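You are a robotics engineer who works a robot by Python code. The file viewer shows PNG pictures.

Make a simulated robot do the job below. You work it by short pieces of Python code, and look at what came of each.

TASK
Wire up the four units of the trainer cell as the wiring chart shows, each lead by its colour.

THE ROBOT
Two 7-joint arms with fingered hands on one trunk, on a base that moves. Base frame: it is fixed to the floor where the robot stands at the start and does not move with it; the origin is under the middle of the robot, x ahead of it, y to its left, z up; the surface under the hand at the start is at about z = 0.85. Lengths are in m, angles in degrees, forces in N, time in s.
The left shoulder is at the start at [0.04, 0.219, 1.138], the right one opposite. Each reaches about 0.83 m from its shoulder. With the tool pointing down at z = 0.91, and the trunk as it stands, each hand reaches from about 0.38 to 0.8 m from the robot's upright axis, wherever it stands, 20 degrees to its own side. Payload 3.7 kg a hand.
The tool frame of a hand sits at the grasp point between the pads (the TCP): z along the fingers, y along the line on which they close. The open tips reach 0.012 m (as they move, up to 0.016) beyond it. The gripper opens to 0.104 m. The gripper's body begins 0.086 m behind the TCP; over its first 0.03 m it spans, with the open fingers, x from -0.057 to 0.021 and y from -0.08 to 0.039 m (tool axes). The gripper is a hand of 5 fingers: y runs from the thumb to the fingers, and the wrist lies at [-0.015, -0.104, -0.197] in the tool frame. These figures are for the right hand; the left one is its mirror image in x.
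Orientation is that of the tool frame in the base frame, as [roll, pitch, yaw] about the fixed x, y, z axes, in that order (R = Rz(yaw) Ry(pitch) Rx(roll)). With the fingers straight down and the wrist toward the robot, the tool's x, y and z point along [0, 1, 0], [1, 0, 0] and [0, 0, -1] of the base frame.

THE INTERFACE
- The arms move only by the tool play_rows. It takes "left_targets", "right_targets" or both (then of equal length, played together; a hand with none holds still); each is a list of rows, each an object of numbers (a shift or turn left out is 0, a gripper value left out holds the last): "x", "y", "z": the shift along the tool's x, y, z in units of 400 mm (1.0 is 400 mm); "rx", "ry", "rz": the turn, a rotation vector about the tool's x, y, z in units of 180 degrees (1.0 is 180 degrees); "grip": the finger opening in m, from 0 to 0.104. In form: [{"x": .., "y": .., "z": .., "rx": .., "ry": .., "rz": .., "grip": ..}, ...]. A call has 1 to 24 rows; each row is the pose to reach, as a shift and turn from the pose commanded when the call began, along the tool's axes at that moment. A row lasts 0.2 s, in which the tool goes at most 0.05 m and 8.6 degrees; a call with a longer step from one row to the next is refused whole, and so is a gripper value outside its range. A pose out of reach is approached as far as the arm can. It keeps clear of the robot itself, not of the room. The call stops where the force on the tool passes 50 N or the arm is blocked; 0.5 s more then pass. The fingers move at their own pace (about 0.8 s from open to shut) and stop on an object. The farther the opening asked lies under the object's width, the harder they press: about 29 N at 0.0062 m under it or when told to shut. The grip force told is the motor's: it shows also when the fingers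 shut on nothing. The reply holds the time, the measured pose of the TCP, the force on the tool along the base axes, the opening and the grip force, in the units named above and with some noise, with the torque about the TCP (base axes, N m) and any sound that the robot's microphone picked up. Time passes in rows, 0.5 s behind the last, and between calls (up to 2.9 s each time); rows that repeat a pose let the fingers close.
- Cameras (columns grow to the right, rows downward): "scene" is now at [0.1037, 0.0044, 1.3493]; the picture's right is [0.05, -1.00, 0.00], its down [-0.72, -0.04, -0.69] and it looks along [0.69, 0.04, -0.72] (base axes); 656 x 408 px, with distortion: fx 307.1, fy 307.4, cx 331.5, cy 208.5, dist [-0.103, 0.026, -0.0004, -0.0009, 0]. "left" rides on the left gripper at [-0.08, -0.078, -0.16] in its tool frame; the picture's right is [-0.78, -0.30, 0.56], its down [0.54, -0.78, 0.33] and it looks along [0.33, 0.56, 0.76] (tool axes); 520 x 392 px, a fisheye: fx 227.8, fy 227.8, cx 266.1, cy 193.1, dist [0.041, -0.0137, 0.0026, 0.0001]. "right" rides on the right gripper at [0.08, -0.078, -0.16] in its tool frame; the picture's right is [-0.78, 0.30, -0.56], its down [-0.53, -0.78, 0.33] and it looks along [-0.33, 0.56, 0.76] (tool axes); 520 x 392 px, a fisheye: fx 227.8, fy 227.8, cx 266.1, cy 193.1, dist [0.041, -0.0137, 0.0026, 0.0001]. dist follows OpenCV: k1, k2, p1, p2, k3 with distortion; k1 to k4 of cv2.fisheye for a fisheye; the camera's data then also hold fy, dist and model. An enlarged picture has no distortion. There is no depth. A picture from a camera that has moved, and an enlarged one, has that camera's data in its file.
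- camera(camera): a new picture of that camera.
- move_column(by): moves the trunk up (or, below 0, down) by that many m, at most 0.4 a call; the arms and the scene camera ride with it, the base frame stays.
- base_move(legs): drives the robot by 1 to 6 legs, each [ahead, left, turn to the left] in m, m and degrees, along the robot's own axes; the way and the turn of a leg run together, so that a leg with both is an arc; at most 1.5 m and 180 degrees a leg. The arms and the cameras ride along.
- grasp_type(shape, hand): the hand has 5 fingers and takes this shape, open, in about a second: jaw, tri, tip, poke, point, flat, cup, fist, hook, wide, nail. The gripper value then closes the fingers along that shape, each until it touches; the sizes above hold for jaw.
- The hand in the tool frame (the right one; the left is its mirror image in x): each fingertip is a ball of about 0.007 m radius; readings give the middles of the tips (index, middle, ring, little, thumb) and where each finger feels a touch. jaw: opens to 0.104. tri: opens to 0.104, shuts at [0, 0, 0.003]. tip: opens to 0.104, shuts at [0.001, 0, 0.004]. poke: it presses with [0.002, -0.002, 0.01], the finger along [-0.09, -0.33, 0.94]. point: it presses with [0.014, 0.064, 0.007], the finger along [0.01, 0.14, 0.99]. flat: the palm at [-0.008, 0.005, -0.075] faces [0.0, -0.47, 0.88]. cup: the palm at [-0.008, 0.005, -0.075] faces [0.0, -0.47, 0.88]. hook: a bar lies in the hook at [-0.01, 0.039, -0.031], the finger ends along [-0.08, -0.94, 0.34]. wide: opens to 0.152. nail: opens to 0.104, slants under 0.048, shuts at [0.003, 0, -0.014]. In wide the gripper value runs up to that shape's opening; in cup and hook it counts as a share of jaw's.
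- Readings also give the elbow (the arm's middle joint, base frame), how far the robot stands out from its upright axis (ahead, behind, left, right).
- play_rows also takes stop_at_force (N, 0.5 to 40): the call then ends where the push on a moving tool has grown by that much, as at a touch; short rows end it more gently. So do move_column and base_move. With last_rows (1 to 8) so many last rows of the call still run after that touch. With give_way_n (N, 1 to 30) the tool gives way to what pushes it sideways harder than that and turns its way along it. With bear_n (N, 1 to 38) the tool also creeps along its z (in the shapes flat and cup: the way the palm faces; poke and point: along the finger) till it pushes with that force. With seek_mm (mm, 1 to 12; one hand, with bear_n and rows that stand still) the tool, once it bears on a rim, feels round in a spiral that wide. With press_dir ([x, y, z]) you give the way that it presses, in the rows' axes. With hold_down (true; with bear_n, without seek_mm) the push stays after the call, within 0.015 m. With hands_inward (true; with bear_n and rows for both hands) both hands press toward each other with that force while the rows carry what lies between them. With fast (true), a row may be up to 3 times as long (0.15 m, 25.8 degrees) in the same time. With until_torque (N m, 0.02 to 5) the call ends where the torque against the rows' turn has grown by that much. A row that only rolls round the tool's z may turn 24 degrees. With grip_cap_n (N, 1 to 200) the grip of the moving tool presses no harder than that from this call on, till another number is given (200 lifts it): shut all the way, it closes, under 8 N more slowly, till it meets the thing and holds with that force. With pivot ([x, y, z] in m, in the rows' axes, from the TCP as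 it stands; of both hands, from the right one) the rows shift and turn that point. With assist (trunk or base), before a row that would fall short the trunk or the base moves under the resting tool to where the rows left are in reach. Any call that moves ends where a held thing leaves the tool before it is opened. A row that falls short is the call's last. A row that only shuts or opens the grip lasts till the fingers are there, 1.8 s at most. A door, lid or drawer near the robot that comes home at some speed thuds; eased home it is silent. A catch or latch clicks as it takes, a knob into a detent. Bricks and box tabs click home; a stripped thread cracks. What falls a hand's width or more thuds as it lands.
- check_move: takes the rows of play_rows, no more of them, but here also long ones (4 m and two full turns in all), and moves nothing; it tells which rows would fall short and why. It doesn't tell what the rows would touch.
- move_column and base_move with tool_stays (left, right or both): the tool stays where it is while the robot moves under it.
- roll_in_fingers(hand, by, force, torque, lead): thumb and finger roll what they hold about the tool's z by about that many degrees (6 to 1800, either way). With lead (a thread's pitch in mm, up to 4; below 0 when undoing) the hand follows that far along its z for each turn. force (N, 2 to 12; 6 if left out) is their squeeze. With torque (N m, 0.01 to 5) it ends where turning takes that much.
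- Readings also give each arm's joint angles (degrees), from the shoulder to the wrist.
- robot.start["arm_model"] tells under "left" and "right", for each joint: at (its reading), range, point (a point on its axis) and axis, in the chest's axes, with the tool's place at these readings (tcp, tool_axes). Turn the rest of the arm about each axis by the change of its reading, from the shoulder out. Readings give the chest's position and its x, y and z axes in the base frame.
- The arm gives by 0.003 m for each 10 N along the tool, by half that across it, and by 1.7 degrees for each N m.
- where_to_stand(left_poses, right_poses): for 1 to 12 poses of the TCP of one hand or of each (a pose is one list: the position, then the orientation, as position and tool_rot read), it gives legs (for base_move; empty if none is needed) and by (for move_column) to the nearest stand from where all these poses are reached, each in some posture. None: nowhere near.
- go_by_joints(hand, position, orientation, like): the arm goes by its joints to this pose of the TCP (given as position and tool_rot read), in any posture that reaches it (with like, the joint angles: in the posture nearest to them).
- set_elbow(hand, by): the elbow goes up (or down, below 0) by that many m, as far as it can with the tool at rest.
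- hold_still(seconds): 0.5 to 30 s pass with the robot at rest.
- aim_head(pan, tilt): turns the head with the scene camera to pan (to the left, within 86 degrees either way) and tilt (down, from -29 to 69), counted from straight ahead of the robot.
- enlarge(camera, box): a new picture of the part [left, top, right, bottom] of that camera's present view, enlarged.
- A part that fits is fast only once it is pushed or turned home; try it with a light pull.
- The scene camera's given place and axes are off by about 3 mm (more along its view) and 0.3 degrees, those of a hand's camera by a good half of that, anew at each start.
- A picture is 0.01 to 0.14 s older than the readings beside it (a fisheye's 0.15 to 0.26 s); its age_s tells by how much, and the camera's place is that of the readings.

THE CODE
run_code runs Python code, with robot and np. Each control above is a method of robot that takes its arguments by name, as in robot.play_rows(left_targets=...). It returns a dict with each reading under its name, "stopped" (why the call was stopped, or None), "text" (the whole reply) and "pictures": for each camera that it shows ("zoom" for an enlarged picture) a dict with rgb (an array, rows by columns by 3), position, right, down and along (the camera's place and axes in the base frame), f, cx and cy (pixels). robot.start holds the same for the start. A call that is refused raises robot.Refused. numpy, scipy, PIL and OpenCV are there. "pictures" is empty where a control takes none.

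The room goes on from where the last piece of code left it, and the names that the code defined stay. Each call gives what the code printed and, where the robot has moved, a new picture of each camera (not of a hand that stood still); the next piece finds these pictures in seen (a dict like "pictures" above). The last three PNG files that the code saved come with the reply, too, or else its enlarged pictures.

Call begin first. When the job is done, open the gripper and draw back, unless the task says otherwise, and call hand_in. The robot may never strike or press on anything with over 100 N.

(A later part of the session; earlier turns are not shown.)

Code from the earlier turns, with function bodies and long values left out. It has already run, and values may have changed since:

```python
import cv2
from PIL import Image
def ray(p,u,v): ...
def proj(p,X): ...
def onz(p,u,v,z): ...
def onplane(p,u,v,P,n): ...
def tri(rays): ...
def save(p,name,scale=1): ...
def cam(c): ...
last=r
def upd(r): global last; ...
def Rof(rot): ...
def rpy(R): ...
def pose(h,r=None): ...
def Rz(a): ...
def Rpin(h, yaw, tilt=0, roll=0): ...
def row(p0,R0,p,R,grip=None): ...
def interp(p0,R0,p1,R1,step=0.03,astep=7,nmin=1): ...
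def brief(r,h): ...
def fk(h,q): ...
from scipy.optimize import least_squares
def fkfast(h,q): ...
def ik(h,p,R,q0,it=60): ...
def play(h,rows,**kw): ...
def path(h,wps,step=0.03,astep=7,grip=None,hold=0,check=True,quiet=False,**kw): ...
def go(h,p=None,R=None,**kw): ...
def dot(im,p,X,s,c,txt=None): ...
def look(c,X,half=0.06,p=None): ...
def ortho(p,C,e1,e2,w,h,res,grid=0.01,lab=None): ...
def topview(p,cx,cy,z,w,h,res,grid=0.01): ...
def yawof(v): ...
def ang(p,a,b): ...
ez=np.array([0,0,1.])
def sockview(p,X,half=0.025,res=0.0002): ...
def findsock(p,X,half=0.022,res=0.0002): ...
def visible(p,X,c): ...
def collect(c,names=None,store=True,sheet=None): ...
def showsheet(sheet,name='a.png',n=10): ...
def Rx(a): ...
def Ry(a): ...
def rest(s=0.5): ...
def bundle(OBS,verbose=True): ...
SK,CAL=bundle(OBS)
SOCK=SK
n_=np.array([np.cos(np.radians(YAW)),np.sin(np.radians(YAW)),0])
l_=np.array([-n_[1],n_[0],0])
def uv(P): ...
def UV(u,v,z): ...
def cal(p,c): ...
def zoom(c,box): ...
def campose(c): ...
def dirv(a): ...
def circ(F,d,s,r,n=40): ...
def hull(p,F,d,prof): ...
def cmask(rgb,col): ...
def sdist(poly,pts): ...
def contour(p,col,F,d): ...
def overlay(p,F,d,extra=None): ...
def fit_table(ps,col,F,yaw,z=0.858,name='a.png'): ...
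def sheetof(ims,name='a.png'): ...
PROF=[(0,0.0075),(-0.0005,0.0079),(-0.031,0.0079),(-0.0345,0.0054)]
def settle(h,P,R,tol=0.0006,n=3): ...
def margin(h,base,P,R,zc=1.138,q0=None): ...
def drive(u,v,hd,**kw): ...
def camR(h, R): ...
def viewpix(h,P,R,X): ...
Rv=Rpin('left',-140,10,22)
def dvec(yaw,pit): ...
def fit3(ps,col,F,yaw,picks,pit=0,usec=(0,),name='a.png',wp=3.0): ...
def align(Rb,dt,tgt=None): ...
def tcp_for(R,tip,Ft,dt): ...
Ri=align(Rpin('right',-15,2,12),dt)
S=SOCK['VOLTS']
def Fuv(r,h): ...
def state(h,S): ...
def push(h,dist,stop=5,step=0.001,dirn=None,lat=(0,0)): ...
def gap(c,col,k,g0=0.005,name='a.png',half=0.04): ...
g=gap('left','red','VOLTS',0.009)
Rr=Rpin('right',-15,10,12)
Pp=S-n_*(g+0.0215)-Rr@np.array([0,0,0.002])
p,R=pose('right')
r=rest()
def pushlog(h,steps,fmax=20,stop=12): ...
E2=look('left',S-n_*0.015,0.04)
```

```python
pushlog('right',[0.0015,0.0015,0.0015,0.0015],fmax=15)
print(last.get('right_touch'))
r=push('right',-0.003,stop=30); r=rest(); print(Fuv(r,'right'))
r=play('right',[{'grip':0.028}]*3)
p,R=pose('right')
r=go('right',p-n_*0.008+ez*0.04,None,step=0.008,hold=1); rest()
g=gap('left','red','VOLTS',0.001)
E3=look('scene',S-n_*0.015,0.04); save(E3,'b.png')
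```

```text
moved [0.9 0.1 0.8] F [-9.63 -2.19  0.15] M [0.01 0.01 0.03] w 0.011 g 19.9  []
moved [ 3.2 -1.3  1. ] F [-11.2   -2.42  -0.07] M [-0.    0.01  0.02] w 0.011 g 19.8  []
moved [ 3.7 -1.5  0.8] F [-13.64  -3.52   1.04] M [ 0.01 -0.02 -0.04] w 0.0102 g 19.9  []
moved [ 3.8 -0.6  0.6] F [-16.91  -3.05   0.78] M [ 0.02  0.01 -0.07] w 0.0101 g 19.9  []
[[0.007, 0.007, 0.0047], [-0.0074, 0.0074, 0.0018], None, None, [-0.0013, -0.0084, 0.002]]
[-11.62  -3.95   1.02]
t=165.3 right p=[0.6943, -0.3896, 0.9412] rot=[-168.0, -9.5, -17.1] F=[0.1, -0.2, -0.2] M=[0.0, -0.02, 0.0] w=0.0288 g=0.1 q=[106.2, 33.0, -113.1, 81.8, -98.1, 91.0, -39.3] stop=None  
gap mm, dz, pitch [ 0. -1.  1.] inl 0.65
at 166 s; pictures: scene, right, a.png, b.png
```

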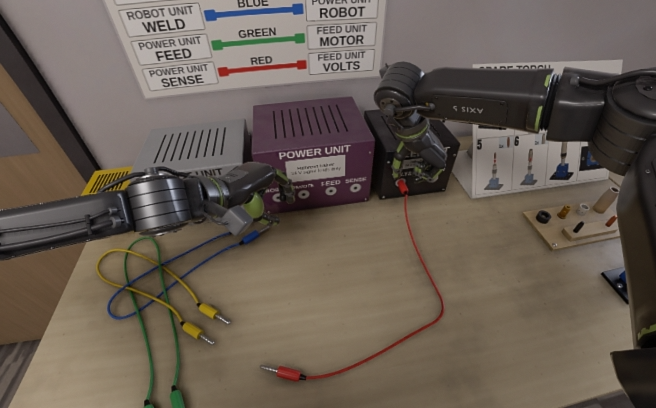

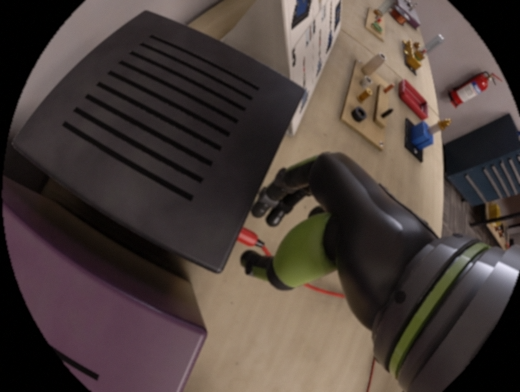

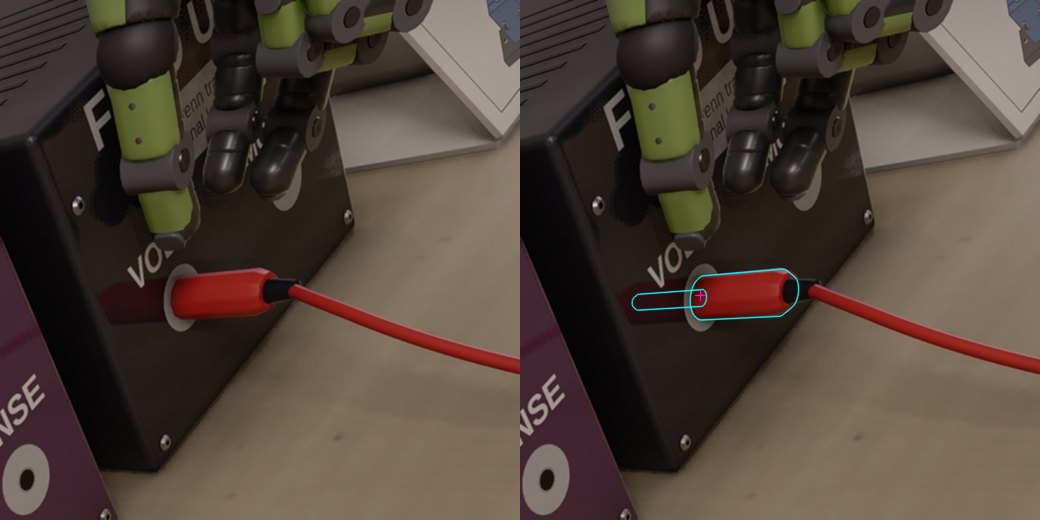

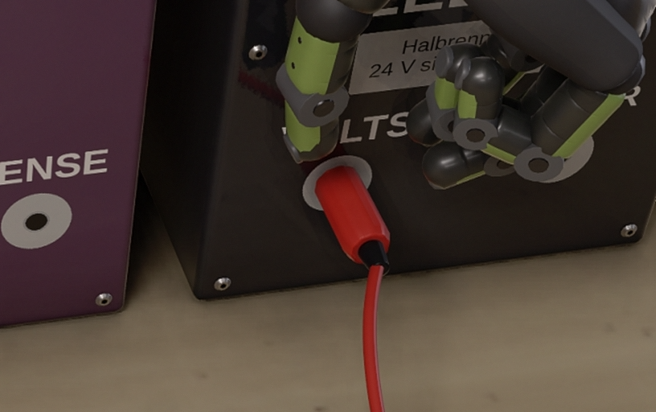

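```python
p,R=pose('right')
r=path('right',[(p-n_*0.06+ez*0.04,None),(UV(0.62,-0.16,1.05),Rpin('right',40,2,0))])
r=path('left',[(UV(0.64,0.22,1.08),Rpin('left',-125,5,10)),(UV(0.60,0.42,1.13),Rpin('left',-105,0,0))])
r=drive(0.02,0.12,-15); r=upd(robot.aim_head(pan=-3,tilt=50)); rest()
sc=campose('scene')
Image.fromarray(topview(sc,0.6,-0.03,0.856,0.85,0.62,0.0008,grid=0.05)).save('a.png')
```

```text
t=168.7 right p=[0.557, -0.3155, 1.0493] rot=[-179.9, -2.0, 40.0] F=[-0.6, 0.0, 0.1] M=[-0.02, 0.03, 0.01] w=0.0288 g=0.2 q=[126.0, 49.7, -107.3, 126.9, -101.1, 95.2, -71.9] stop=None  
t=172.5 left p=[0.6883, 0.2553, 1.1292] rot=[179.9, 0.0, 75.0] F=[0.7, -0.4, 0.1] M=[0.03, 0.02, -0.02] w=0.0311 g=0.0 q=[131.2, 81.5, -95.0, 115.9, 89.9, -88.8, 34.5] stop=None  
base [0.0213 0.1245] -15.2 None chest z 1.1382
at 176 s; pictures: scene, right, left, a.png
```

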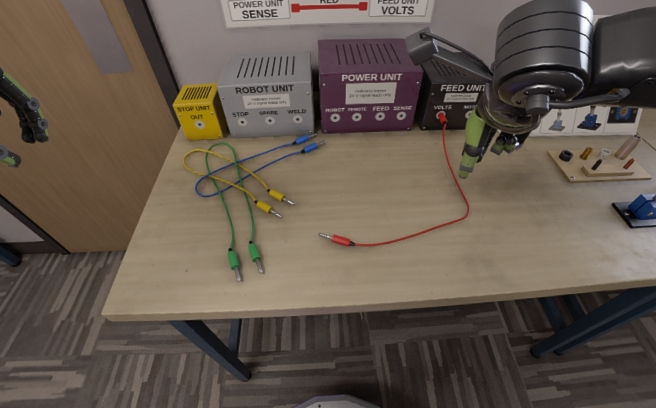

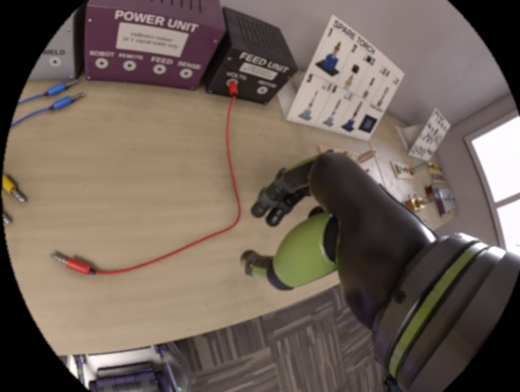

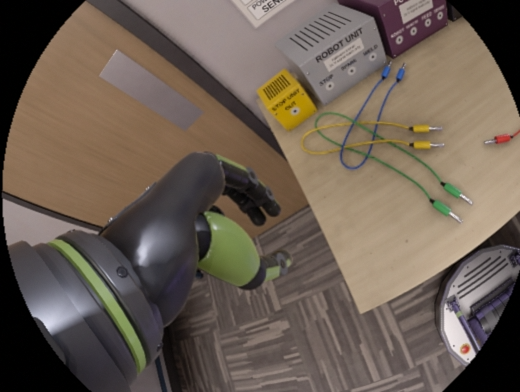

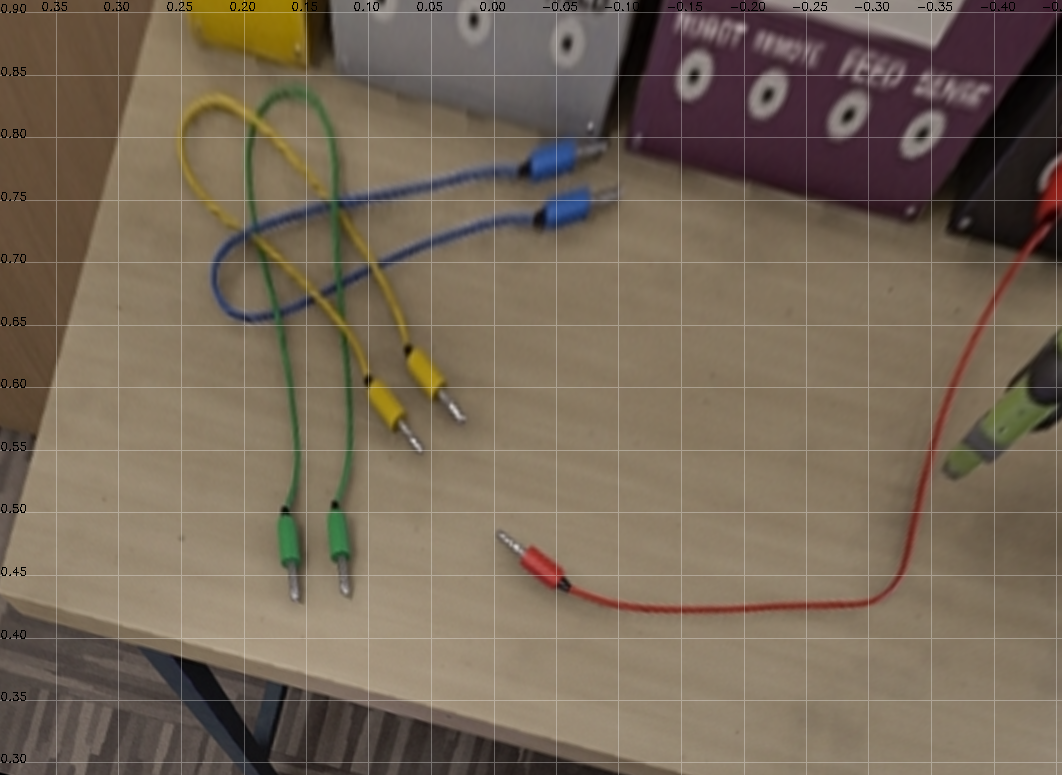

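```python
def hover(h,col,F,yaw,zh=0.05,back=0.02,tilt=3,name='a.png',grip=0.028):
    G=np.array([F[0],F[1],0.863])-dirv(yaw)*back
    r=go(h,G+ez*zh,Rpin(h,yaw,tilt),grip=grip,hold=1,quiet=True)
    if r is None: return None
    rest(0.6)
    z=look(h,G+dirv(yaw)*0.012,0.055)
    return fit_table([z],col,F,yaw,name=name)
def down(h,col,F,yaw,back=0.02,tilt=3,name='b.png',side=0.0):
    Rg=Rpin(h,yaw,tilt); sd=dirv(yaw+90)*side
    G=np.array([F[0],F[1],0.863])-dirv(yaw)*back+sd
    r=go(h,G+ez*0.02,Rg,step=0.015,hold=1,quiet=True); rest()
    z=look(h,G+dirv(yaw)*0.012,0.05); F,yaw2=fit_table([z],col,F,yaw,name=None)
    G=np.array([F[0],F[1],0.863])-dirv(yaw)*back+sd
    r=go(h,G+ez*0.001,Rg,step=0.005,stop_at_force=3,quiet=True)
    r=play(h,[{}]*6,bear_n=4); brief(r,h)
    z=look(h,G+dirv(yaw)*0.012,0.05); F2,yaw2=fit_table([z],col,F,yaw,name=name)
    p,R=pose(h); print('front in tool mm',(R.T@(F2-p)*1000).round(1),'dyaw',round(yaw2-yaw,1))
    return F2,yaw2
def closelift(h,dz=0.045,cap=12):
    r=play(h,[{'grip':0.0}]*4,bear_n=3,grip_cap_n=cap); r=rest(); brief(r,h); print(r[h+'_fingertips'])
    p,R=pose(h)
    r=go(h,p+ez*dz,None,step=0.006,check=False,quiet=True); r=rest(); brief(r,h)
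    return r
F,yw=hover('right','red',np.array([0.4738,-0.0217,0.858]),53.1)
F,yw=down('right','red',F,yw)
```

```text
fit red [ 0.4698 -0.0192  0.858 ] yaw 52.1 inliers 0.7
fit red [ 0.4705 -0.0201  0.858 ] yaw 51.0 inliers 0.57
t=183.7 right p=[0.4596, -0.0367, 0.8619] rot=[179.9, -3.0, 52.2] F=[0.37, -0.29, 2.24] M=[-0.06, 0.02, -0.02] w=0.0289 g=0.1 q=[100.3, 15.0, -116.3, 116.5, -123.8, 85.0, -48.2] stop=None  ['right_touch: [-, [-0.0125, 0.0187, 0.0106], -, -, [0.0042, -0.0264, 0.0114]]']
fit red [ 0.4701 -0.0192  0.858 ] yaw 52.8 inliers 0.7
front in tool mm [20.  -2.4  5. ] dyaw 0.7
at 184 s; pictures: scene, right, a.png, b.png
```

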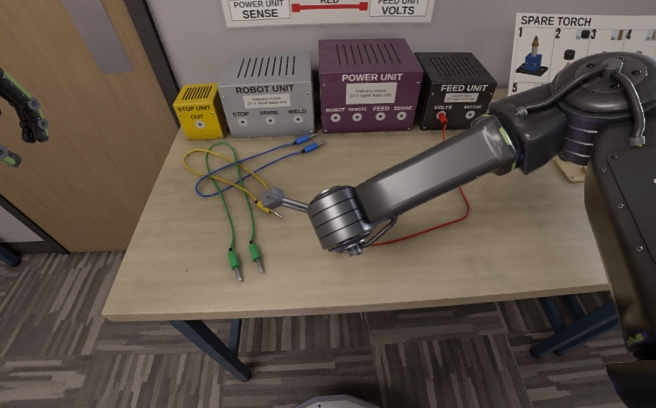

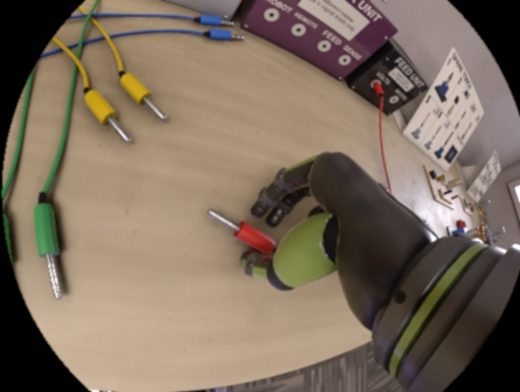

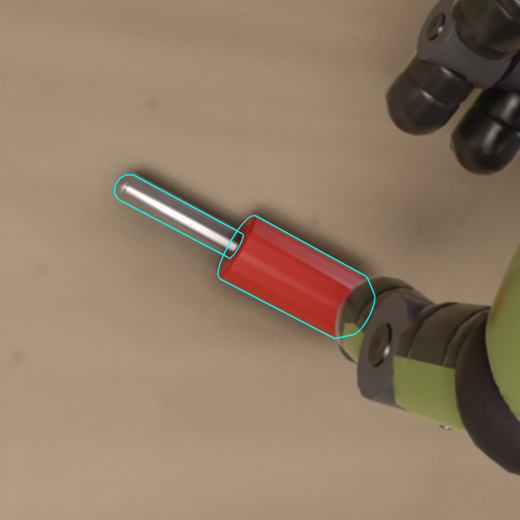

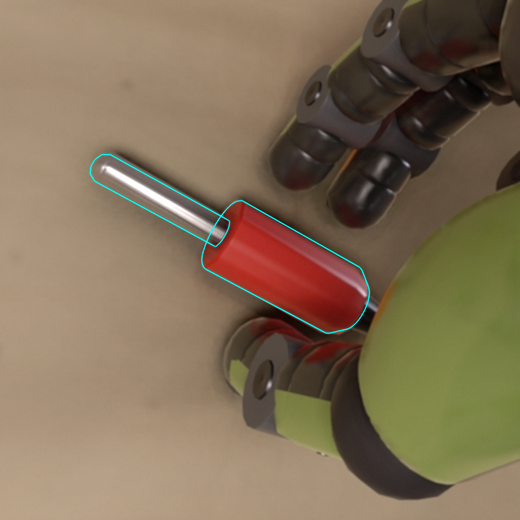

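```python
r=closelift('right')
p,R=pose('right')
C7=look('right',p+R@[0.02,0,0],0.045)
```

```text
t=185.5 right p=[0.4593, -0.0367, 0.8614] rot=[-179.8, -3.0, 52.2] F=[0.09, 0.14, 1.7] M=[0.0, 0.03, -0.03] w=0.0139 g=11.9 q=[100.3, 15.1, -116.2, 116.5, -123.7, 84.9, -48.2] stop=None  ['right_touch: [[0.0077, 0.0076, 0.0054], [-0.0101, 0.008, 0.0033], -, -, [0.0, -0.0088, 0.0028]]']
[[0.0097, 0.0117, 0.0042], [-0.0081, 0.0127, 0.0029], [-0.0249, -0.0075, -0.0604], [-0.036, -0.0087, -0.0672], [-0.0003, -0.014, 0.0022]]
t=188.0 right p=[0.4598, -0.0372, 0.9062] rot=[-179.8, -3.0, 52.2] F=[0.03, 0.32, -0.38] M=[0.0, -0.02, -0.02] w=0.0139 g=12.1 q=[105.2, 16.8, -112.0, 118.2, -117.7, 86.8, -51.4] stop=None  ['right_touch: [[0.0097, 0.0077, 0.0042], [-0.0088, 0.0086, 0.0028], -, -, [0.0002, -0.0078, 0.0019]]']
at 188 s; pictures: scene, right, 466_zoom.png
```

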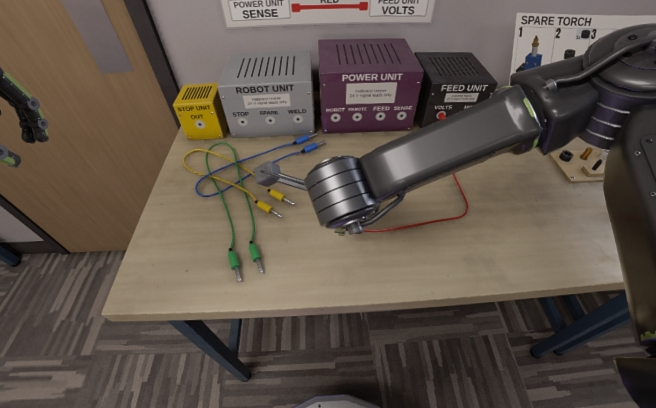

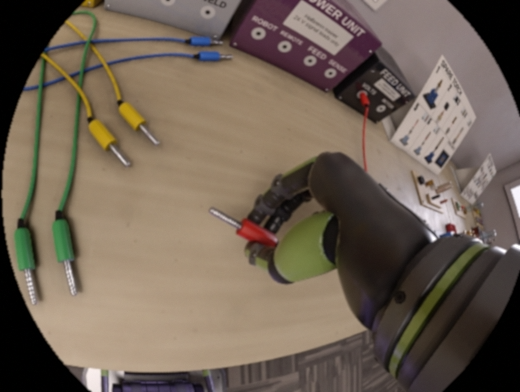

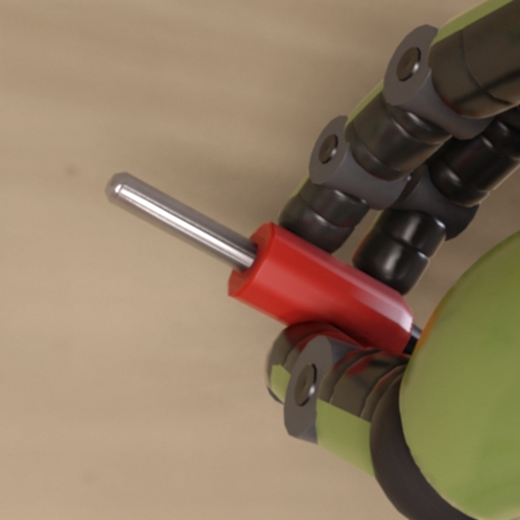

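```python
SOCK0={k:v.copy() for k,v in SOCK.items()}
def regviews(c,names):
    p=campose(c); out=[]
    for k in names:
        if not visible(p,SOCK[k],c): continue
        z=look(c,SOCK[k],0.03,p)
        try: Xf,s,im,con=findsock(z,SOCK[k])
        except Exception: continue
        if s>0.7 and con<0.5:
            o=np.array(z['position']); d=Xf-o; out.append((c,k,o,d/np.linalg.norm(d)))
    return out
def register(V,near):
    global SOCK
    def tf(x,P): return Rz(x[3])@(P-SOCK0[near])+SOCK0[near]+UV(x[0],x[1],x[2])/1000
    def res(x): return np.r_[np.concatenate([np.cross(tf(x,SOCK0[k])-o,d)*1000 for c,k,o,d in V]),x[2]*1.0,x[3]*2,x[0]*0.05,x[1]*0.05]
    s=least_squares(res,np.zeros(4),x_scale=1.0,diff_step=None); 
    SOCK={k:tf(s.x,P) for k,P in SOCK0.items()}
    print('shift u,v,z,yaw',s.x.round(2),'res',[(c[0],k,round(float(np.linalg.norm(e)),1)) for (c,k,o,d),e in zip(V,s.fun[:3*len(V)].reshape(-1,3))])
r=go('right',UV(0.46,-0.04,0.92),Rpin('right',20,2,0),step=0.02,astep=5)
r=drive(0.2,0.13,-15); rest()
V=regviews('right',['WELD','ROBOT','REMOTE','FEED','SENSE','MOTOR'])
r=go('right',SOCK['SENSE']-n_*0.125+ez*0.004,Rpin('right',-15,3,12),step=0.02,astep=5)
r=path('left',[(UV(0.66,0.3,1.08),Rpin('left',-125,5,10)),(UV(0.70,0.17,0.96),Rv)],grip=0.03); rest(1.0)
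V+=regviews('left',['ROBOT','REMOTE','FEED','SENSE','MOTOR'])
register(V,'SENSE')
p,R=pose('right'); Fh=p+R@[0.02,0,0.004]
D1=look('right',Fh+n_*0.01,0.04); D2=look('left',Fh+n_*0.0,0.045)
sheetof([D1['rgb'].astype(np.uint8),D2['rgb'].astype(np.uint8)])
```

```text
t=189.9 right p=[0.4344, -0.1553, 0.9184] rot=[179.7, -2.2, 20.3] F=[-0.1, 1.2, 0.1] M=[0.02, 0.07, 0.01] w=0.0139 g=11.8 q=[107.0, 29.4, -113.4, 118.7, -108.4, 98.4, -37.1] stop=None  ['right_touch: [[0.0092, 0.0074, 0.0042], [-0.0089, 0.0081, 0.0034], -, -, [0.0003, -0.0082, 0.0018]]']
base [0.2001 0.1246] -14.9 None chest z 1.1369
t=194.6 right p=[0.6241, -0.2632, 0.902] rot=[-168.2, -2.9, -15.9] F=[0.7, 0.2, 0.3] M=[0.05, -0.02, 0.02] w=0.0139 g=12.1 q=[102.1, 38.3, -109.7, 103.7, -97.0, 97.5, -24.9] stop=None  ['right_touch: [[0.0096, 0.0077, 0.0041], [-0.0084, 0.0073, 0.0029], -, -, [-0.0003, -0.0085, 0.002]]']
t=198.5 left p=[0.7189, -0.0161, 0.9597] rot=[157.7, 9.5, 36.1] F=[0.3, -0.2, 0.6] M=[0.02, -0.03, 0.03] w=0.0311 g=0.1 q=[91.5, 49.0, -100.3, 117.8, 42.8, -31.7, 63.1] stop=None  
shift u,v,z,yaw [ 0.57 -0.21 -0.35  0.08] res [('r', 'ROBOT', 0.2), ('r', 'REMOTE', 0.2), ('r', 'FEED', 0.4), ('r', 'SENSE', 0.7), ('r', 'MOTOR', 1.3), ('l', 'ROBOT', 0.5), ('l', 'REMOTE', 0.5), ('l', 'FEED', 0.5), ('l', 'SENSE', 0.4), ('l', 'MOTOR', 0.3)]
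at 200 s; pictures: scene, right, left, a.png
```

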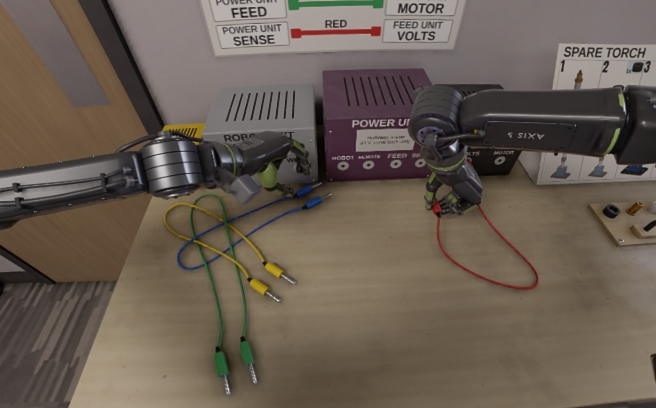

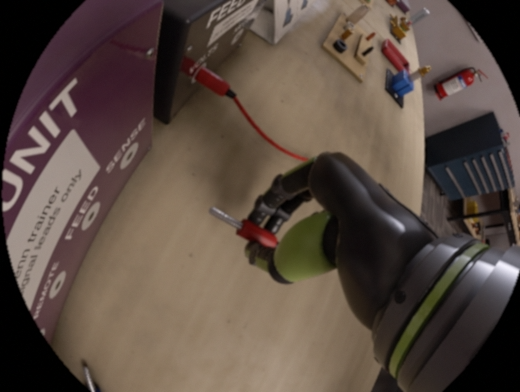

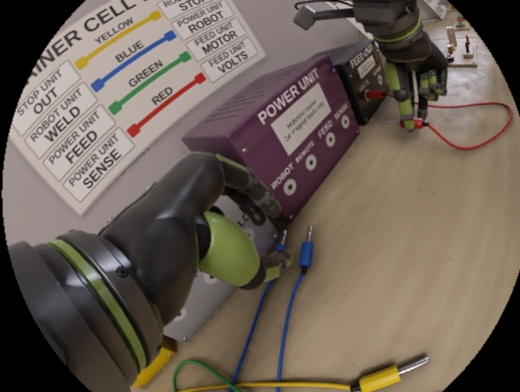

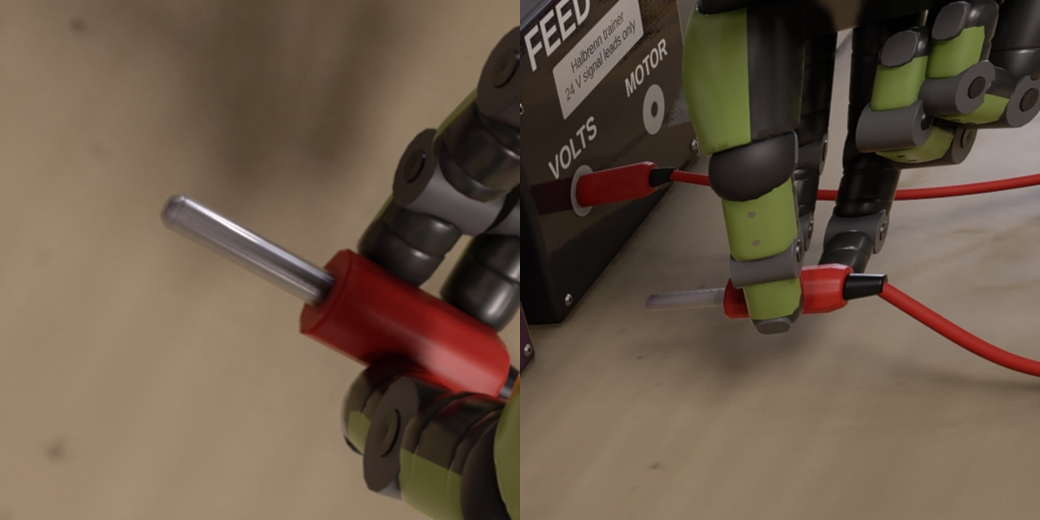

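```python
Fx,d=fit3([D1,D2],'red',Fh,-15,[(0,0.027,178,212),(1,0.027,134,302),(0,0.0,322,290),(1,-0.0435,365,285)])
p,R=pose('right'); Ft,dt=R.T@(Fx-p),R.T@d; print(Ft,dt)
def approach(h,obs,k,Rb,name='b.png'):
    global Ri,S
    S=SOCK[k]; Ri=align(Rb,dt)
    r=go(h,tcp_for(Ri,S-n_*0.03,Ft,dt),Ri,step=0.015,hold=1,quiet=True)
    if r is None: return
    r=go(h,tcp_for(Ri,S-n_*0.005,Ft,dt),Ri,step=0.005,stop_at_force=3,quiet=True); r=rest(0.8); state(h,S); print('  q',r[h+'_joint angles'])
    p,R=pose(h); z=look(obs,S-n_*0.02,0.04); z2=look(h,S-n_*0.025,0.04)
    sheetof([z['rgb'].astype(np.uint8),overlay(z,p+R@Ft,R@dt,[S]),overlay(z2,p+R@Ft,R@dt,[S])],name)
    return z,z2
z,z2=approach('right','left','SENSE',Rpin('right',-15,3,12))
```

```text
front uv [ 0.6905 -0.0911  0.8992] tip uv [ 0.7205 -0.0902  0.8997] yaw -13.4 pitch 1.0 pick res mm [0.66   0.71   0.81   0.9133]
[ 0.0191 -0.0015  0.0036] [ 0.9986 -0.0342  0.0415]
  tip rel [-4.1  0.   0.2] F uvz [-0.07 -0.04  0.02] M [-0.01  0.01 -0.01] w 0.0114 g 12.3 None
  q [99.2, 30.2, -108.8, 82.4, -96.8, 96.1, -36.2]
at 203 s; pictures: scene, right, a.png, b.png
```

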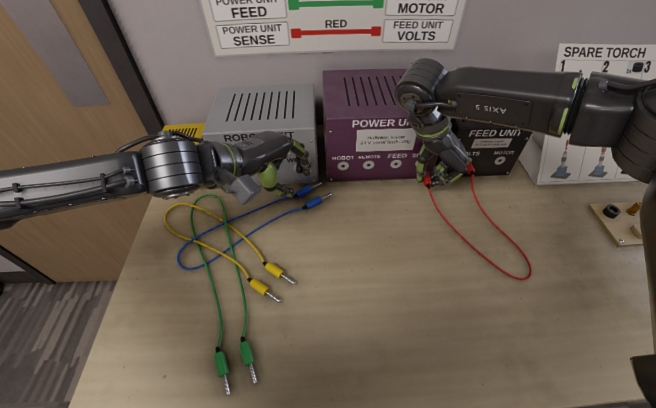

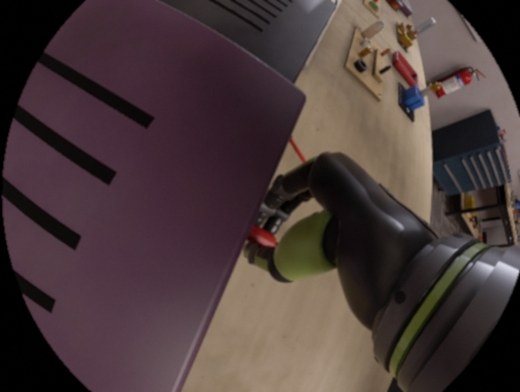

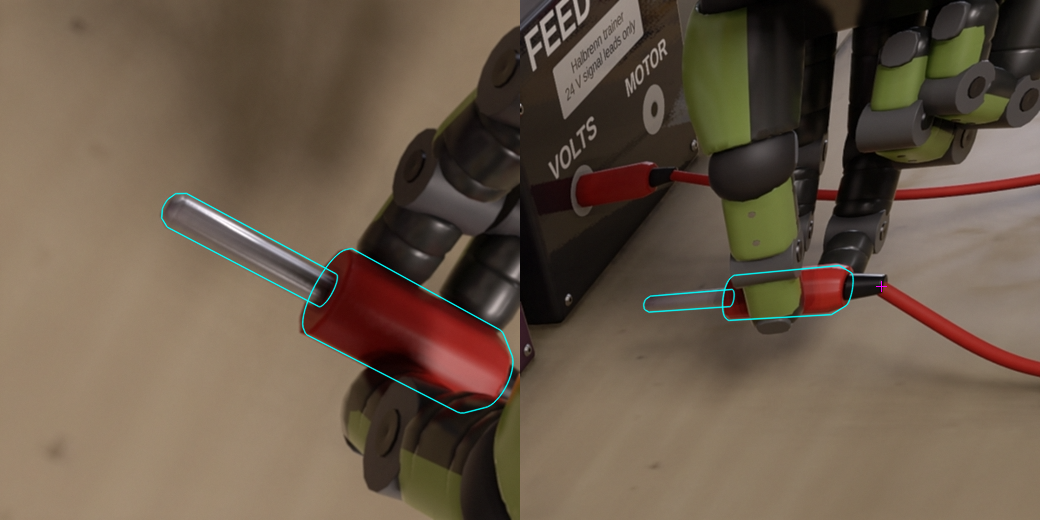

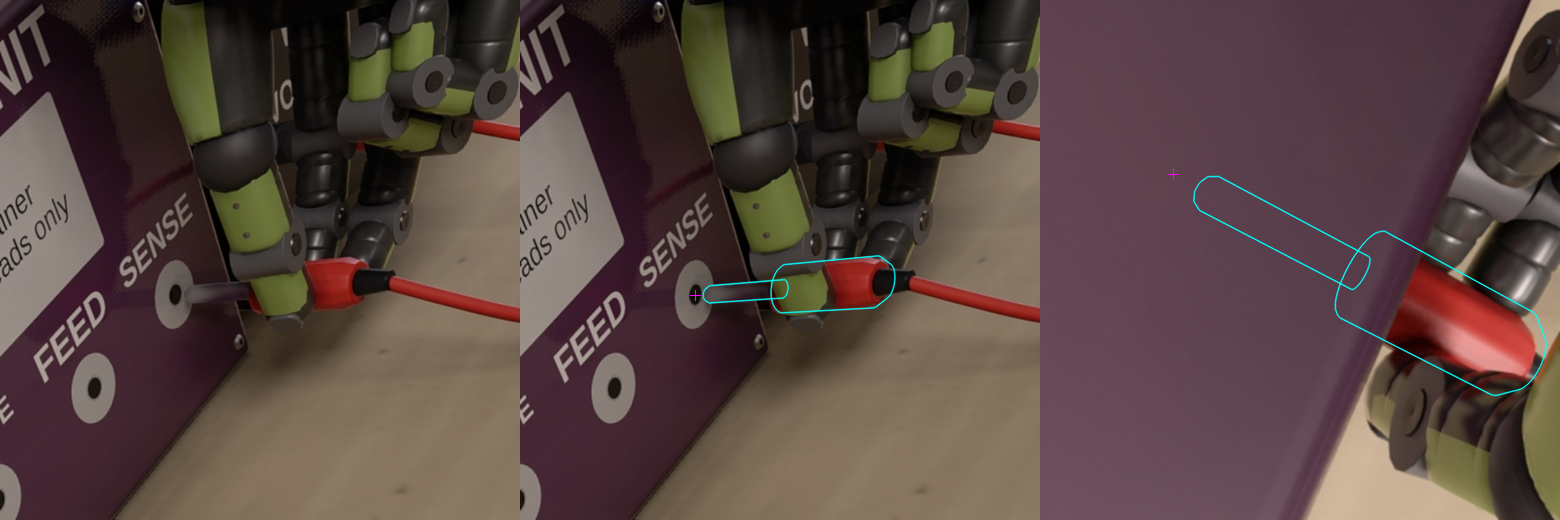

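```python
def depth(h):
    p,R=pose(h); return (p+R@(Ft+0.03*dt)-S)@n_
def enter(h):
    r=go(h,tcp_for(Ri,S+n_*0.008,Ft,dt),Ri,step=0.0015,stop_at_force=3,check=False,quiet=True); r=rest(); state(h,S)
    return depth(h)>0.005
def deeper(h,to=0.021):
    for i in range(6):
        rem=to-depth(h)
        if rem<0.001: break
        r=push(h,min(0.005,rem+0.001),stop=8); r=rest(); state(h,S)
        if -Fuv(r,h)[0]>13: break
if enter('right'): deeper('right')
z=look('left',S-n_*0.015+ez*0.02,0.06); p,R=pose('right')
sheetof([z['rgb'].astype(np.uint8),overlay(z,p+R@Ft,R@dt,[S])])
```

```text
tip rel [ 7.7 -2.   1.2] F uvz [ 0.16  0.1  -0.18] M [-0.04 -0.    0.  ] w 0.0128 g 12.3 None
  tip rel [12.4 -0.6  1.1] F uvz [-2.92  0.1   0.02] M [ 0.03 -0.01  0.01] w 0.012 g 11.9 None
  tip rel [16.6  0.1  1.5] F uvz [-3.37 -0.65 -0.29] M [0.03 0.02 0.01] w 0.0125 g 12.3 None
  tip rel [19.5 -1.6  1. ] F uvz [-7.24 -0.02  0.28] M [-0.03 -0.01  0.02] w 0.0125 g 12.4 None
  tip rel [21.   0.8 -0.4] F uvz [-10.72  -0.12   0.19] M [-0.02  0.04  0.01] w 0.0125 g 12.0 None
at 213 s; pictures: scene, right, a.png
```

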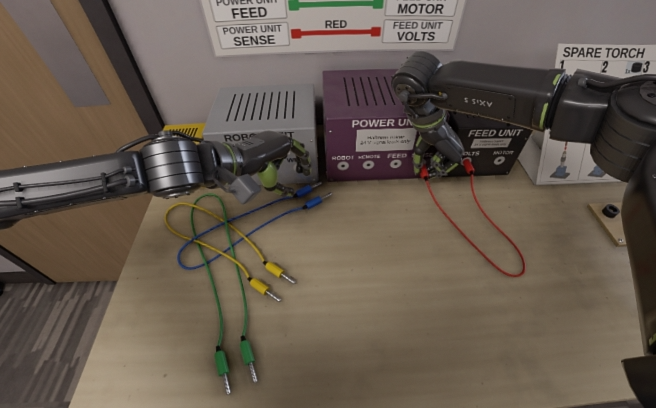

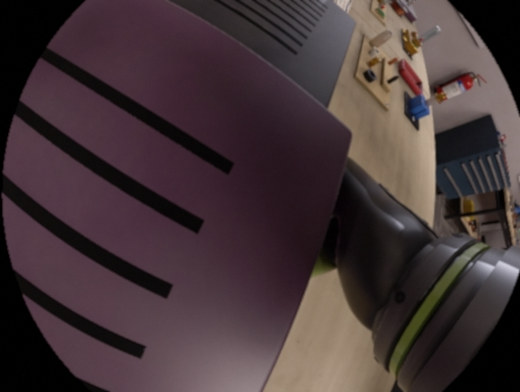

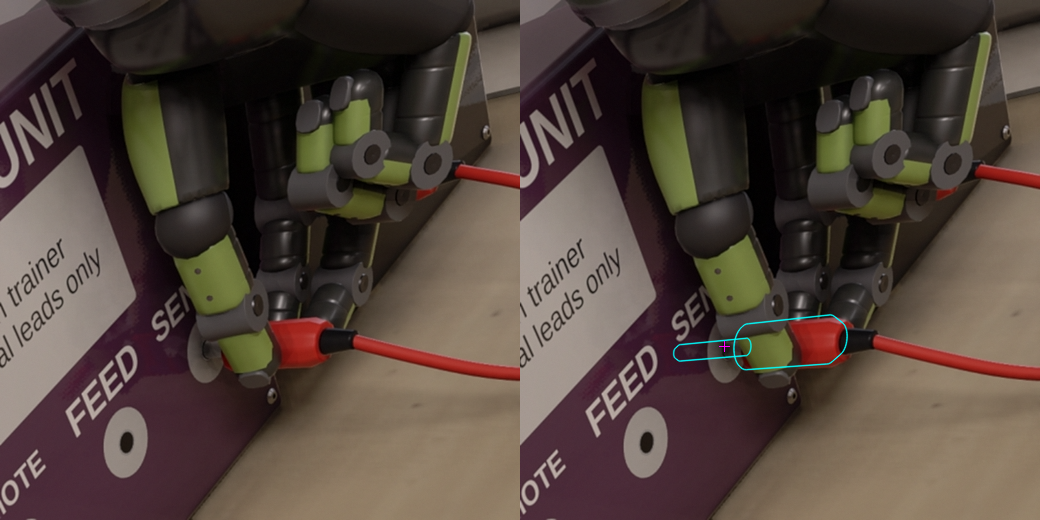

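```python
def release(h,back=0.003,R=None,up=0.035,grip=0.028):
    r=push(h,-back,stop=35)
    r=play(h,[{'grip':grip}]*3)
    p,R0=pose(h)
    r=go(h,p-n_*0.006+ez*up,R,step=0.008,hold=1,quiet=True,check=False); rest(0.7)
def regrip(h,k,g,Rr):
    S=SOCK[k]; Pp=S-n_*(g+0.0215)-Rr@np.array([0,0,0.002])
    r=go(h,Pp+ez*0.012,Rr,step=0.008,hold=1,quiet=True)
    r=go(h,Pp,Rr,step=0.003,stop_at_force=3,quiet=True); r=rest()
    p,R=pose(h); e=R.T@(S-n_*(g+0.0215)-p); print('axis pt in tool',(e*1000).round(1))
    if abs(e[1])>0.002 or not (-0.001<e[2]<0.004):
        r=go(h,Pp,Rr,step=0.003,hold=1,quiet=True,check=False); r=rest(); p,R=pose(h); print('axis pt in tool',(R.T@(S-n_*(g+0.0215)-p)*1000).round(1))
    r=play(h,[{'grip':0.0}]*4,grip_cap_n=20); r=rest(); brief(r,h)
    return r
def home(h,g):
    steps=[0.004]*int((g+0.001)/0.004)+[0.002]*7
    pushlog(h,steps,fmax=16)
Rr=Rpin('right',-15,10,12)
release('right',0.002,Rr)
g=gap('left','red','SENSE',0.010)
r=regrip('right','SENSE',g,Rr)
if r['right_width']>0.008:
    home('right',g); release('right',0.004)
    g=gap('left','red','SENSE',0.001,name='b.png')
```

```text
gap mm, dz, pitch [ 9.5 -0.3  1.3] inl 0.56
axis pt in tool [ 1.3 -0.2  1.8]
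t=224.5 right p=[0.7143, -0.2881, 0.901] rot=[-167.9, -9.9, -17.3] F=[0.51, 0.82, 0.15] M=[0.01, -0.03, -0.03] w=0.0111 g=19.8 q=[98.8, 30.9, -109.1, 84.5, -103.1, 91.6, -32.1] stop=None  ['right_touch: [[0.0083, 0.0079, 0.0036], [-0.0085, 0.008, 0.0018], -, -, [0.0, -0.0082, 0.0017]]']
moved [ 1.5 -0.6  0.5] F [-6.92  0.01  1.86] M [ 0.01  0.03 -0.04] w 0.0111 g 19.9  []
moved [ 3.4 -0.3 -0.9] F [-12.69  -1.55   1.16] M [-0.02  0.03 -0.07] w 0.0111 g 19.5  []
moved [ 7.4  0.4 -0.4] F [-10.33  -1.35   1.4 ] M [ 0.   -0.04 -0.03] w 0.0114 g 19.9  []
moved [9.5 0.3 0.6] F [-8.56 -0.96  0.24] M [ 0.   -0.01 -0.01] w 0.0108 g 19.7  []
moved [11.  -0.7  0. ] F [-8.81 -0.11  0.14] M [-0.03  0.    0.  ] w 0.0108 g 19.7  []
moved [13.5 -0.4  0.2] F [-10.33  -0.96  -0.07] M [-0.03 -0.01 -0.03] w 0.0108 g 19.8  []
moved [13.6  1.  -1. ] F [-14.76  -0.79   1.73] M [0.   0.03 0.01] w 0.0112 g 20.2  []
moved [14.  1. -1.] F [-15.14  -1.18   0.84] M [-0.01 -0.   -0.05] w 0.0117 g 19.7  []
moved [15.1 -0.5  0.4] F [-16.51  -1.28   1.84] M [-0.   -0.02  0.04] w 0.011 g 19.7  []
gap mm, dz, pitch [-0.9 -0.7 -1.3] inl 0.46
at 242 s; pictures: scene, right, a.png, b.png
```

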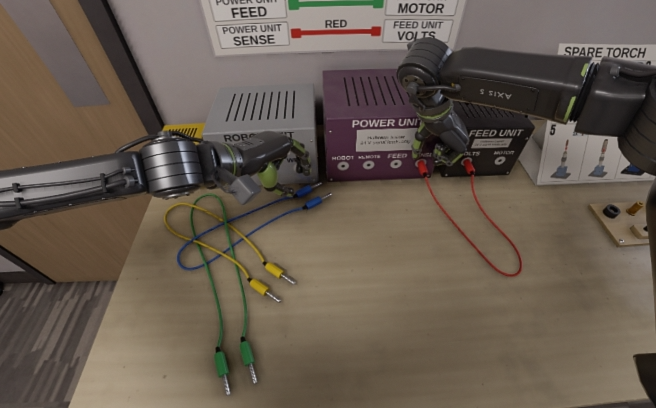

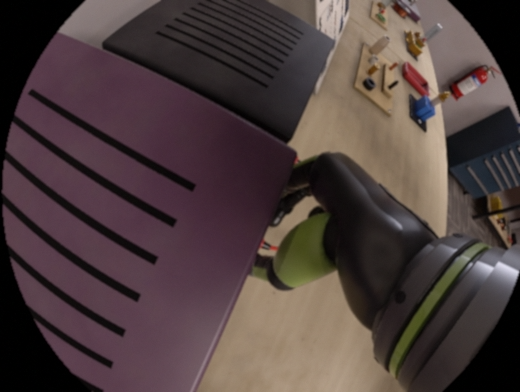

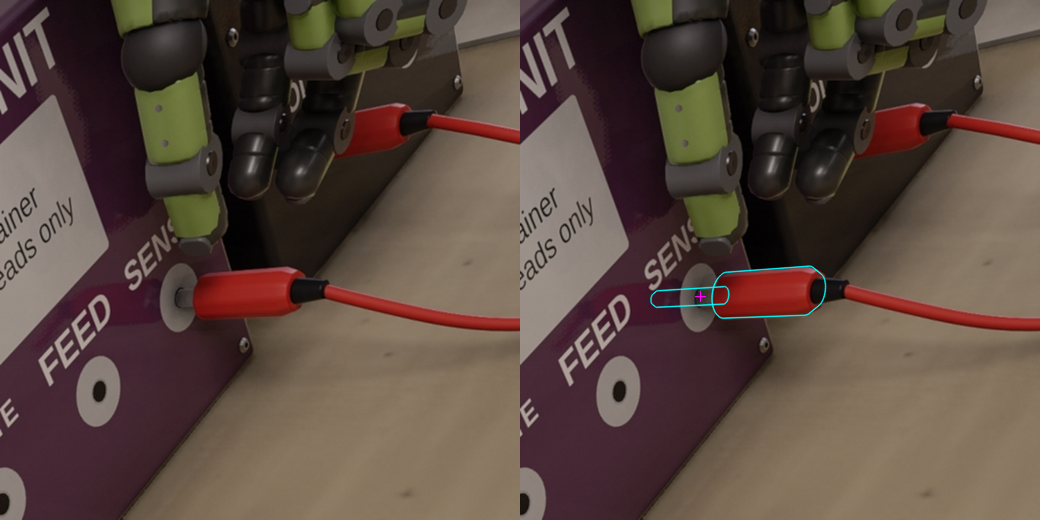

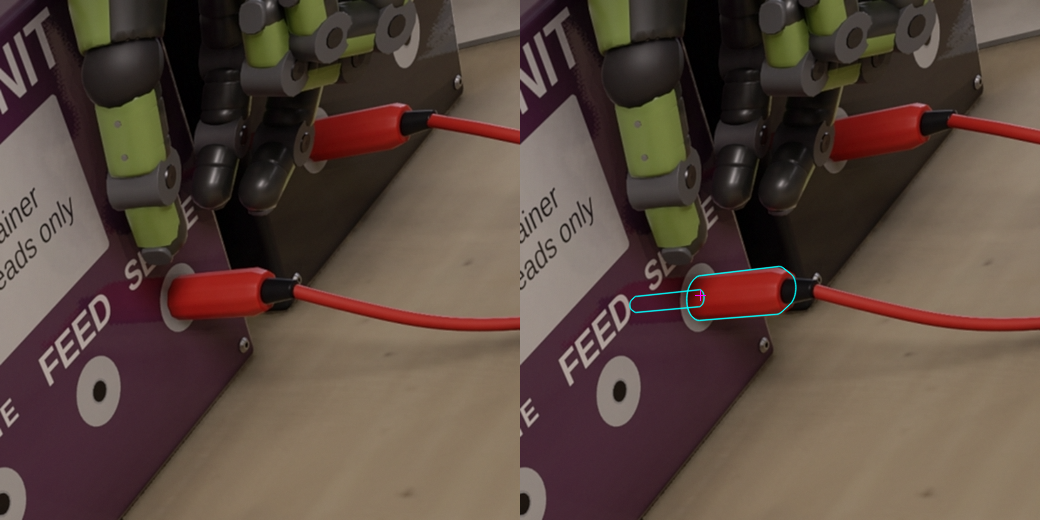

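```python
p,R=pose('right')
r=path('right',[(p-n_*0.07+ez*0.03,None),(UV(0.62,-0.2,1.08),Rpin('right',60,2,0))])
r=path('left',[(UV(0.66,0.3,1.08),Rpin('left',-125,5,10)),(UV(0.62,0.52,1.10),Rpin('left',-125,0,0))])
r=upd(robot.aim_head(pan=15,tilt=48)); rest()
collect('scene',['OUT','STOP','SPARE','WELD','ROBOT','REMOTE','FEED','MOTOR'],store=False)
def scenecal():
    CAL['scene']=np.zeros(6); V=regviews('scene',['OUT','STOP','SPARE','WELD','ROBOT','REMOTE','FEED','MOTOR']); p=campose('scene'); R0=np.stack([p['right'],p['down'],p['along']],1)
    def res(x):
        out=[]
        for c,k,o,d in V:
            dd=R0@cv2.Rodrigues(x[3:]/1000)[0]@R0.T@d; out+=list(np.cross(SOCK[k]-(o+R0@x[:3]/1000),dd)*1000/0.3)
        return np.r_[out,x[:3]/4,x[3:]/7]
    s=least_squares(res,np.zeros(6)); CAL['scene']=s.x/1000; print(len(V),s.x.round(1),s.cost)
CAL['scene']=np.zeros(6)
def regviews(c,names,half=0.022):
    p=campose(c); out=[]
    for k in names:
        if not visible(p,SOCK[k],c): continue
        z=look(c,SOCK[k],0.03 if c!='scene' else 0.045,p)
        try: Xf,s,im,con=findsock(z,SOCK[k],half=0.022 if c!='scene' else 0.03)
        except Exception: continue
        if s>0.7 and con<0.5:
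            o=np.array(z['position']); d=Xf-o; out.append((c,k,o,d/np.linalg.norm(d)))
    return out
scenecal()
def topuv(p,u,v,z,w,h,res,grid=0.05):
    im,X=ortho(p,UV(u,v,z),-l_,n_,w,h,res)
    ny,nx=im.shape[:2]; ov=im.copy()
    for x in np.arange(np.ceil((u-h/2)/grid),np.floor((u+h/2)/grid)+1)*grid:
        j=int(round(ny/2-(x-u)/res)); cv2.line(ov,(0,j),(nx,j),(255,255,255),1)
        for t in (im,ov): cv2.putText(t,f'{x:.2f}',(0,j),0,0.4,(0,0,255),1)
    for y in np.arange(np.ceil((v-w/2)/grid),np.floor((v+w/2)/grid)+1)*grid:
        i=int(round(nx/2-(y-v)/res)); cv2.line(ov,(i,0),(i,ny),(255,255,255),1)
        for t in (im,ov): cv2.putText(t,f'{y:.2f}',(i-15,ny-4),0,0.4,(0,0,255),1)
    return cv2.addWeighted(im,0.75,ov,0.25,0)
def survey(u=0.6,v=0.27,w=0.56,h=0.48,name='a.png',c='scene',res=0.0006):
    p=campose(c); q=proj(p,[UV(u+a*h/2,v+b*w/2,0.853) for a in (-1,0,1) for b in (-1,0,1)])
    H,W=p['rgb'].shape[:2]
    im=topuv(p,u,v,0.853,w,h,res)
    if c=='scene':
        # sharper: four enlarged tiles
        for a in (-1,1):
            for b in (-1,1):
                q=proj(p,[UV(u+a*h/4+i*h/4,v+b*w/4+j*w/4,0.853) for i in (-1,1) for j in (-1,1)])
                box=[max(0,q[:,0].min()-3),max(0,q[:,1].min()-3),min(W,q[:,0].max()+3),min(H,q[:,1].max()+3)]
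                if box[2]-box[0]<20 or box[3]-box[1]<20: continue
                t=topuv(zoom(c,box),u,v,0.853,w,h,res); ny,nx=t.shape[:2]
                sl=(slice(0,ny//2) if a>0 else slice(ny//2,ny),slice(0,nx//2) if b>0 else slice(nx//2,nx))
                im[sl]=t[sl]
    Image.fromarray(im).save(name)
survey()
```

```text
t=246.0 right p=[0.5463, -0.3535, 1.0796] rot=[180.0, -1.7, 59.9] F=[0.1, -0.9, -0.5] M=[-0.02, -0.03, 0.02] w=0.0289 g=0.1 q=[125.4, 76.3, -100.0, 124.9, -101.5, 86.8, -117.3] stop=None  
t=249.6 left p=[0.7344, 0.3403, 1.103] rot=[179.8, -0.1, 54.7] F=[0.5, 0.1, 0.8] M=[0.01, -0.03, 0.02] w=0.0311 g=0.1 q=[119.2, 85.3, -90.1, 107.3, 98.6, -79.7, 4.3] stop=None  
8 [-1.6 -1.   5.5  2.2 -8.8  2.6] 2.139810650145149
at 251 s; pictures: scene, right, left, a.png
```

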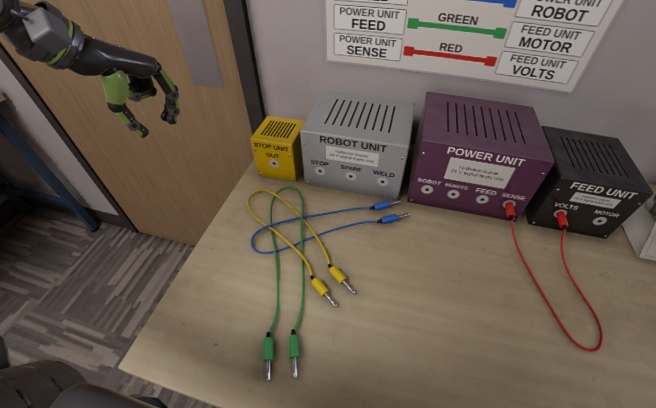

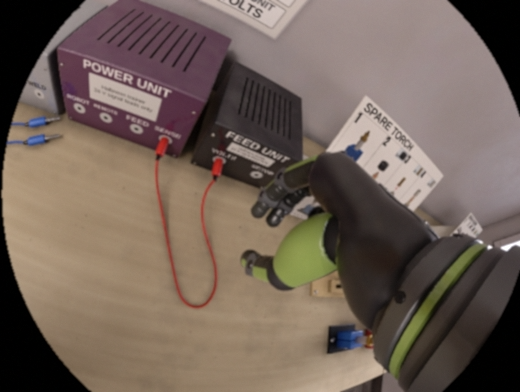

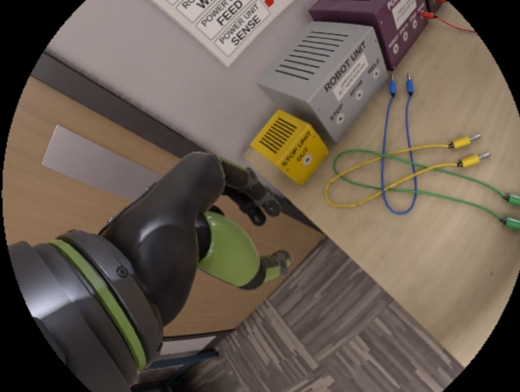

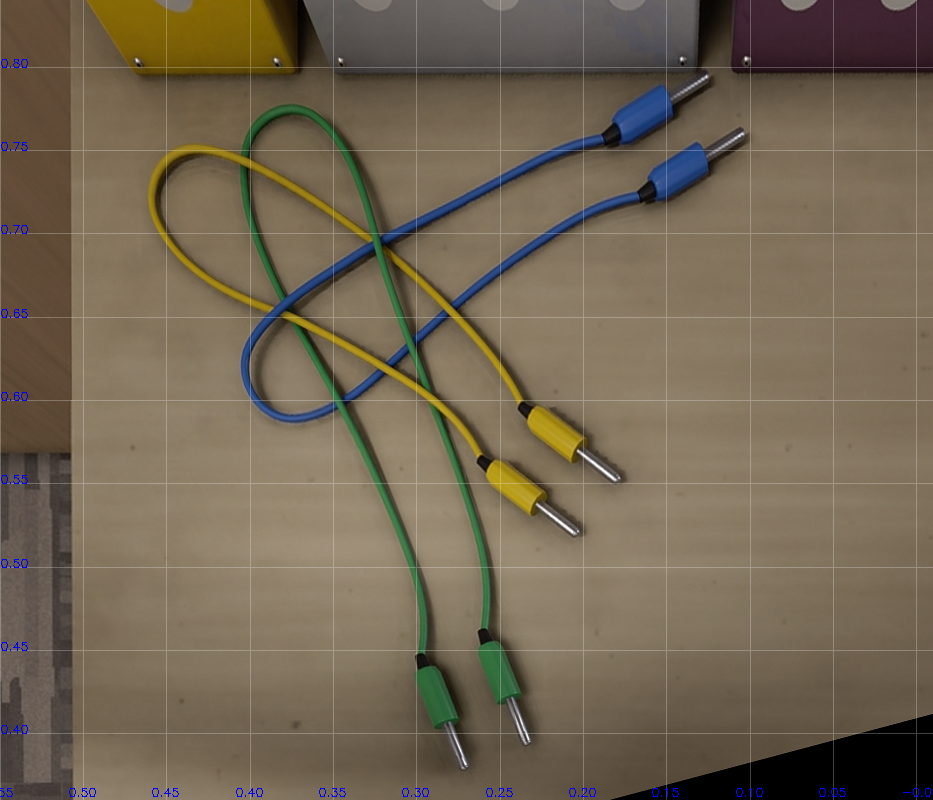

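```python
r=go('left',UV(0.66,0.20,0.97),Rpin('left',-100,0,0),grip=0.028,hold=1); rest()
p,R=pose('left')
z=look('right',p+R@[0,0,-0.06],0.13)
im,X=ortho(z,p+R@[-0.009,0,-0.07],R[:,1],-R[:,2],0.2,0.2,0.0003)
for k in range(-10,11):
    c=int(im.shape[1]/2+k*0.01/0.0003); cv2.line(im,(c,0),(c,8 if k%5 else im.shape[0]),(255,255,255),1); cv2.putText(im,str(k),(c-5,20),0,0.35,(255,255,0),1)
    cv2.line(im,(0,c),(8,c),(255,255,255),1); cv2.putText(im,str(k-7),(10,c+3),0,0.35,(255,255,0),1)
Image.fromarray(im).save('a.png')
print(R.T@(z['position']-p))
```

```text
t=254.4 left p=[0.691, 0.0251, 0.9689] rot=[-179.7, 0.1, 80.4] F=[0.7, 0.4, 0.3] M=[0.04, 0.01, -0.04] w=0.0295 g=0.1 q=[107.6, 31.7, -104.2, 119.7, 63.5, -81.1, 97.4] stop=None  
[-0.3006 -0.1246 -0.2711]
at 255 s; pictures: scene, left, a.png
```

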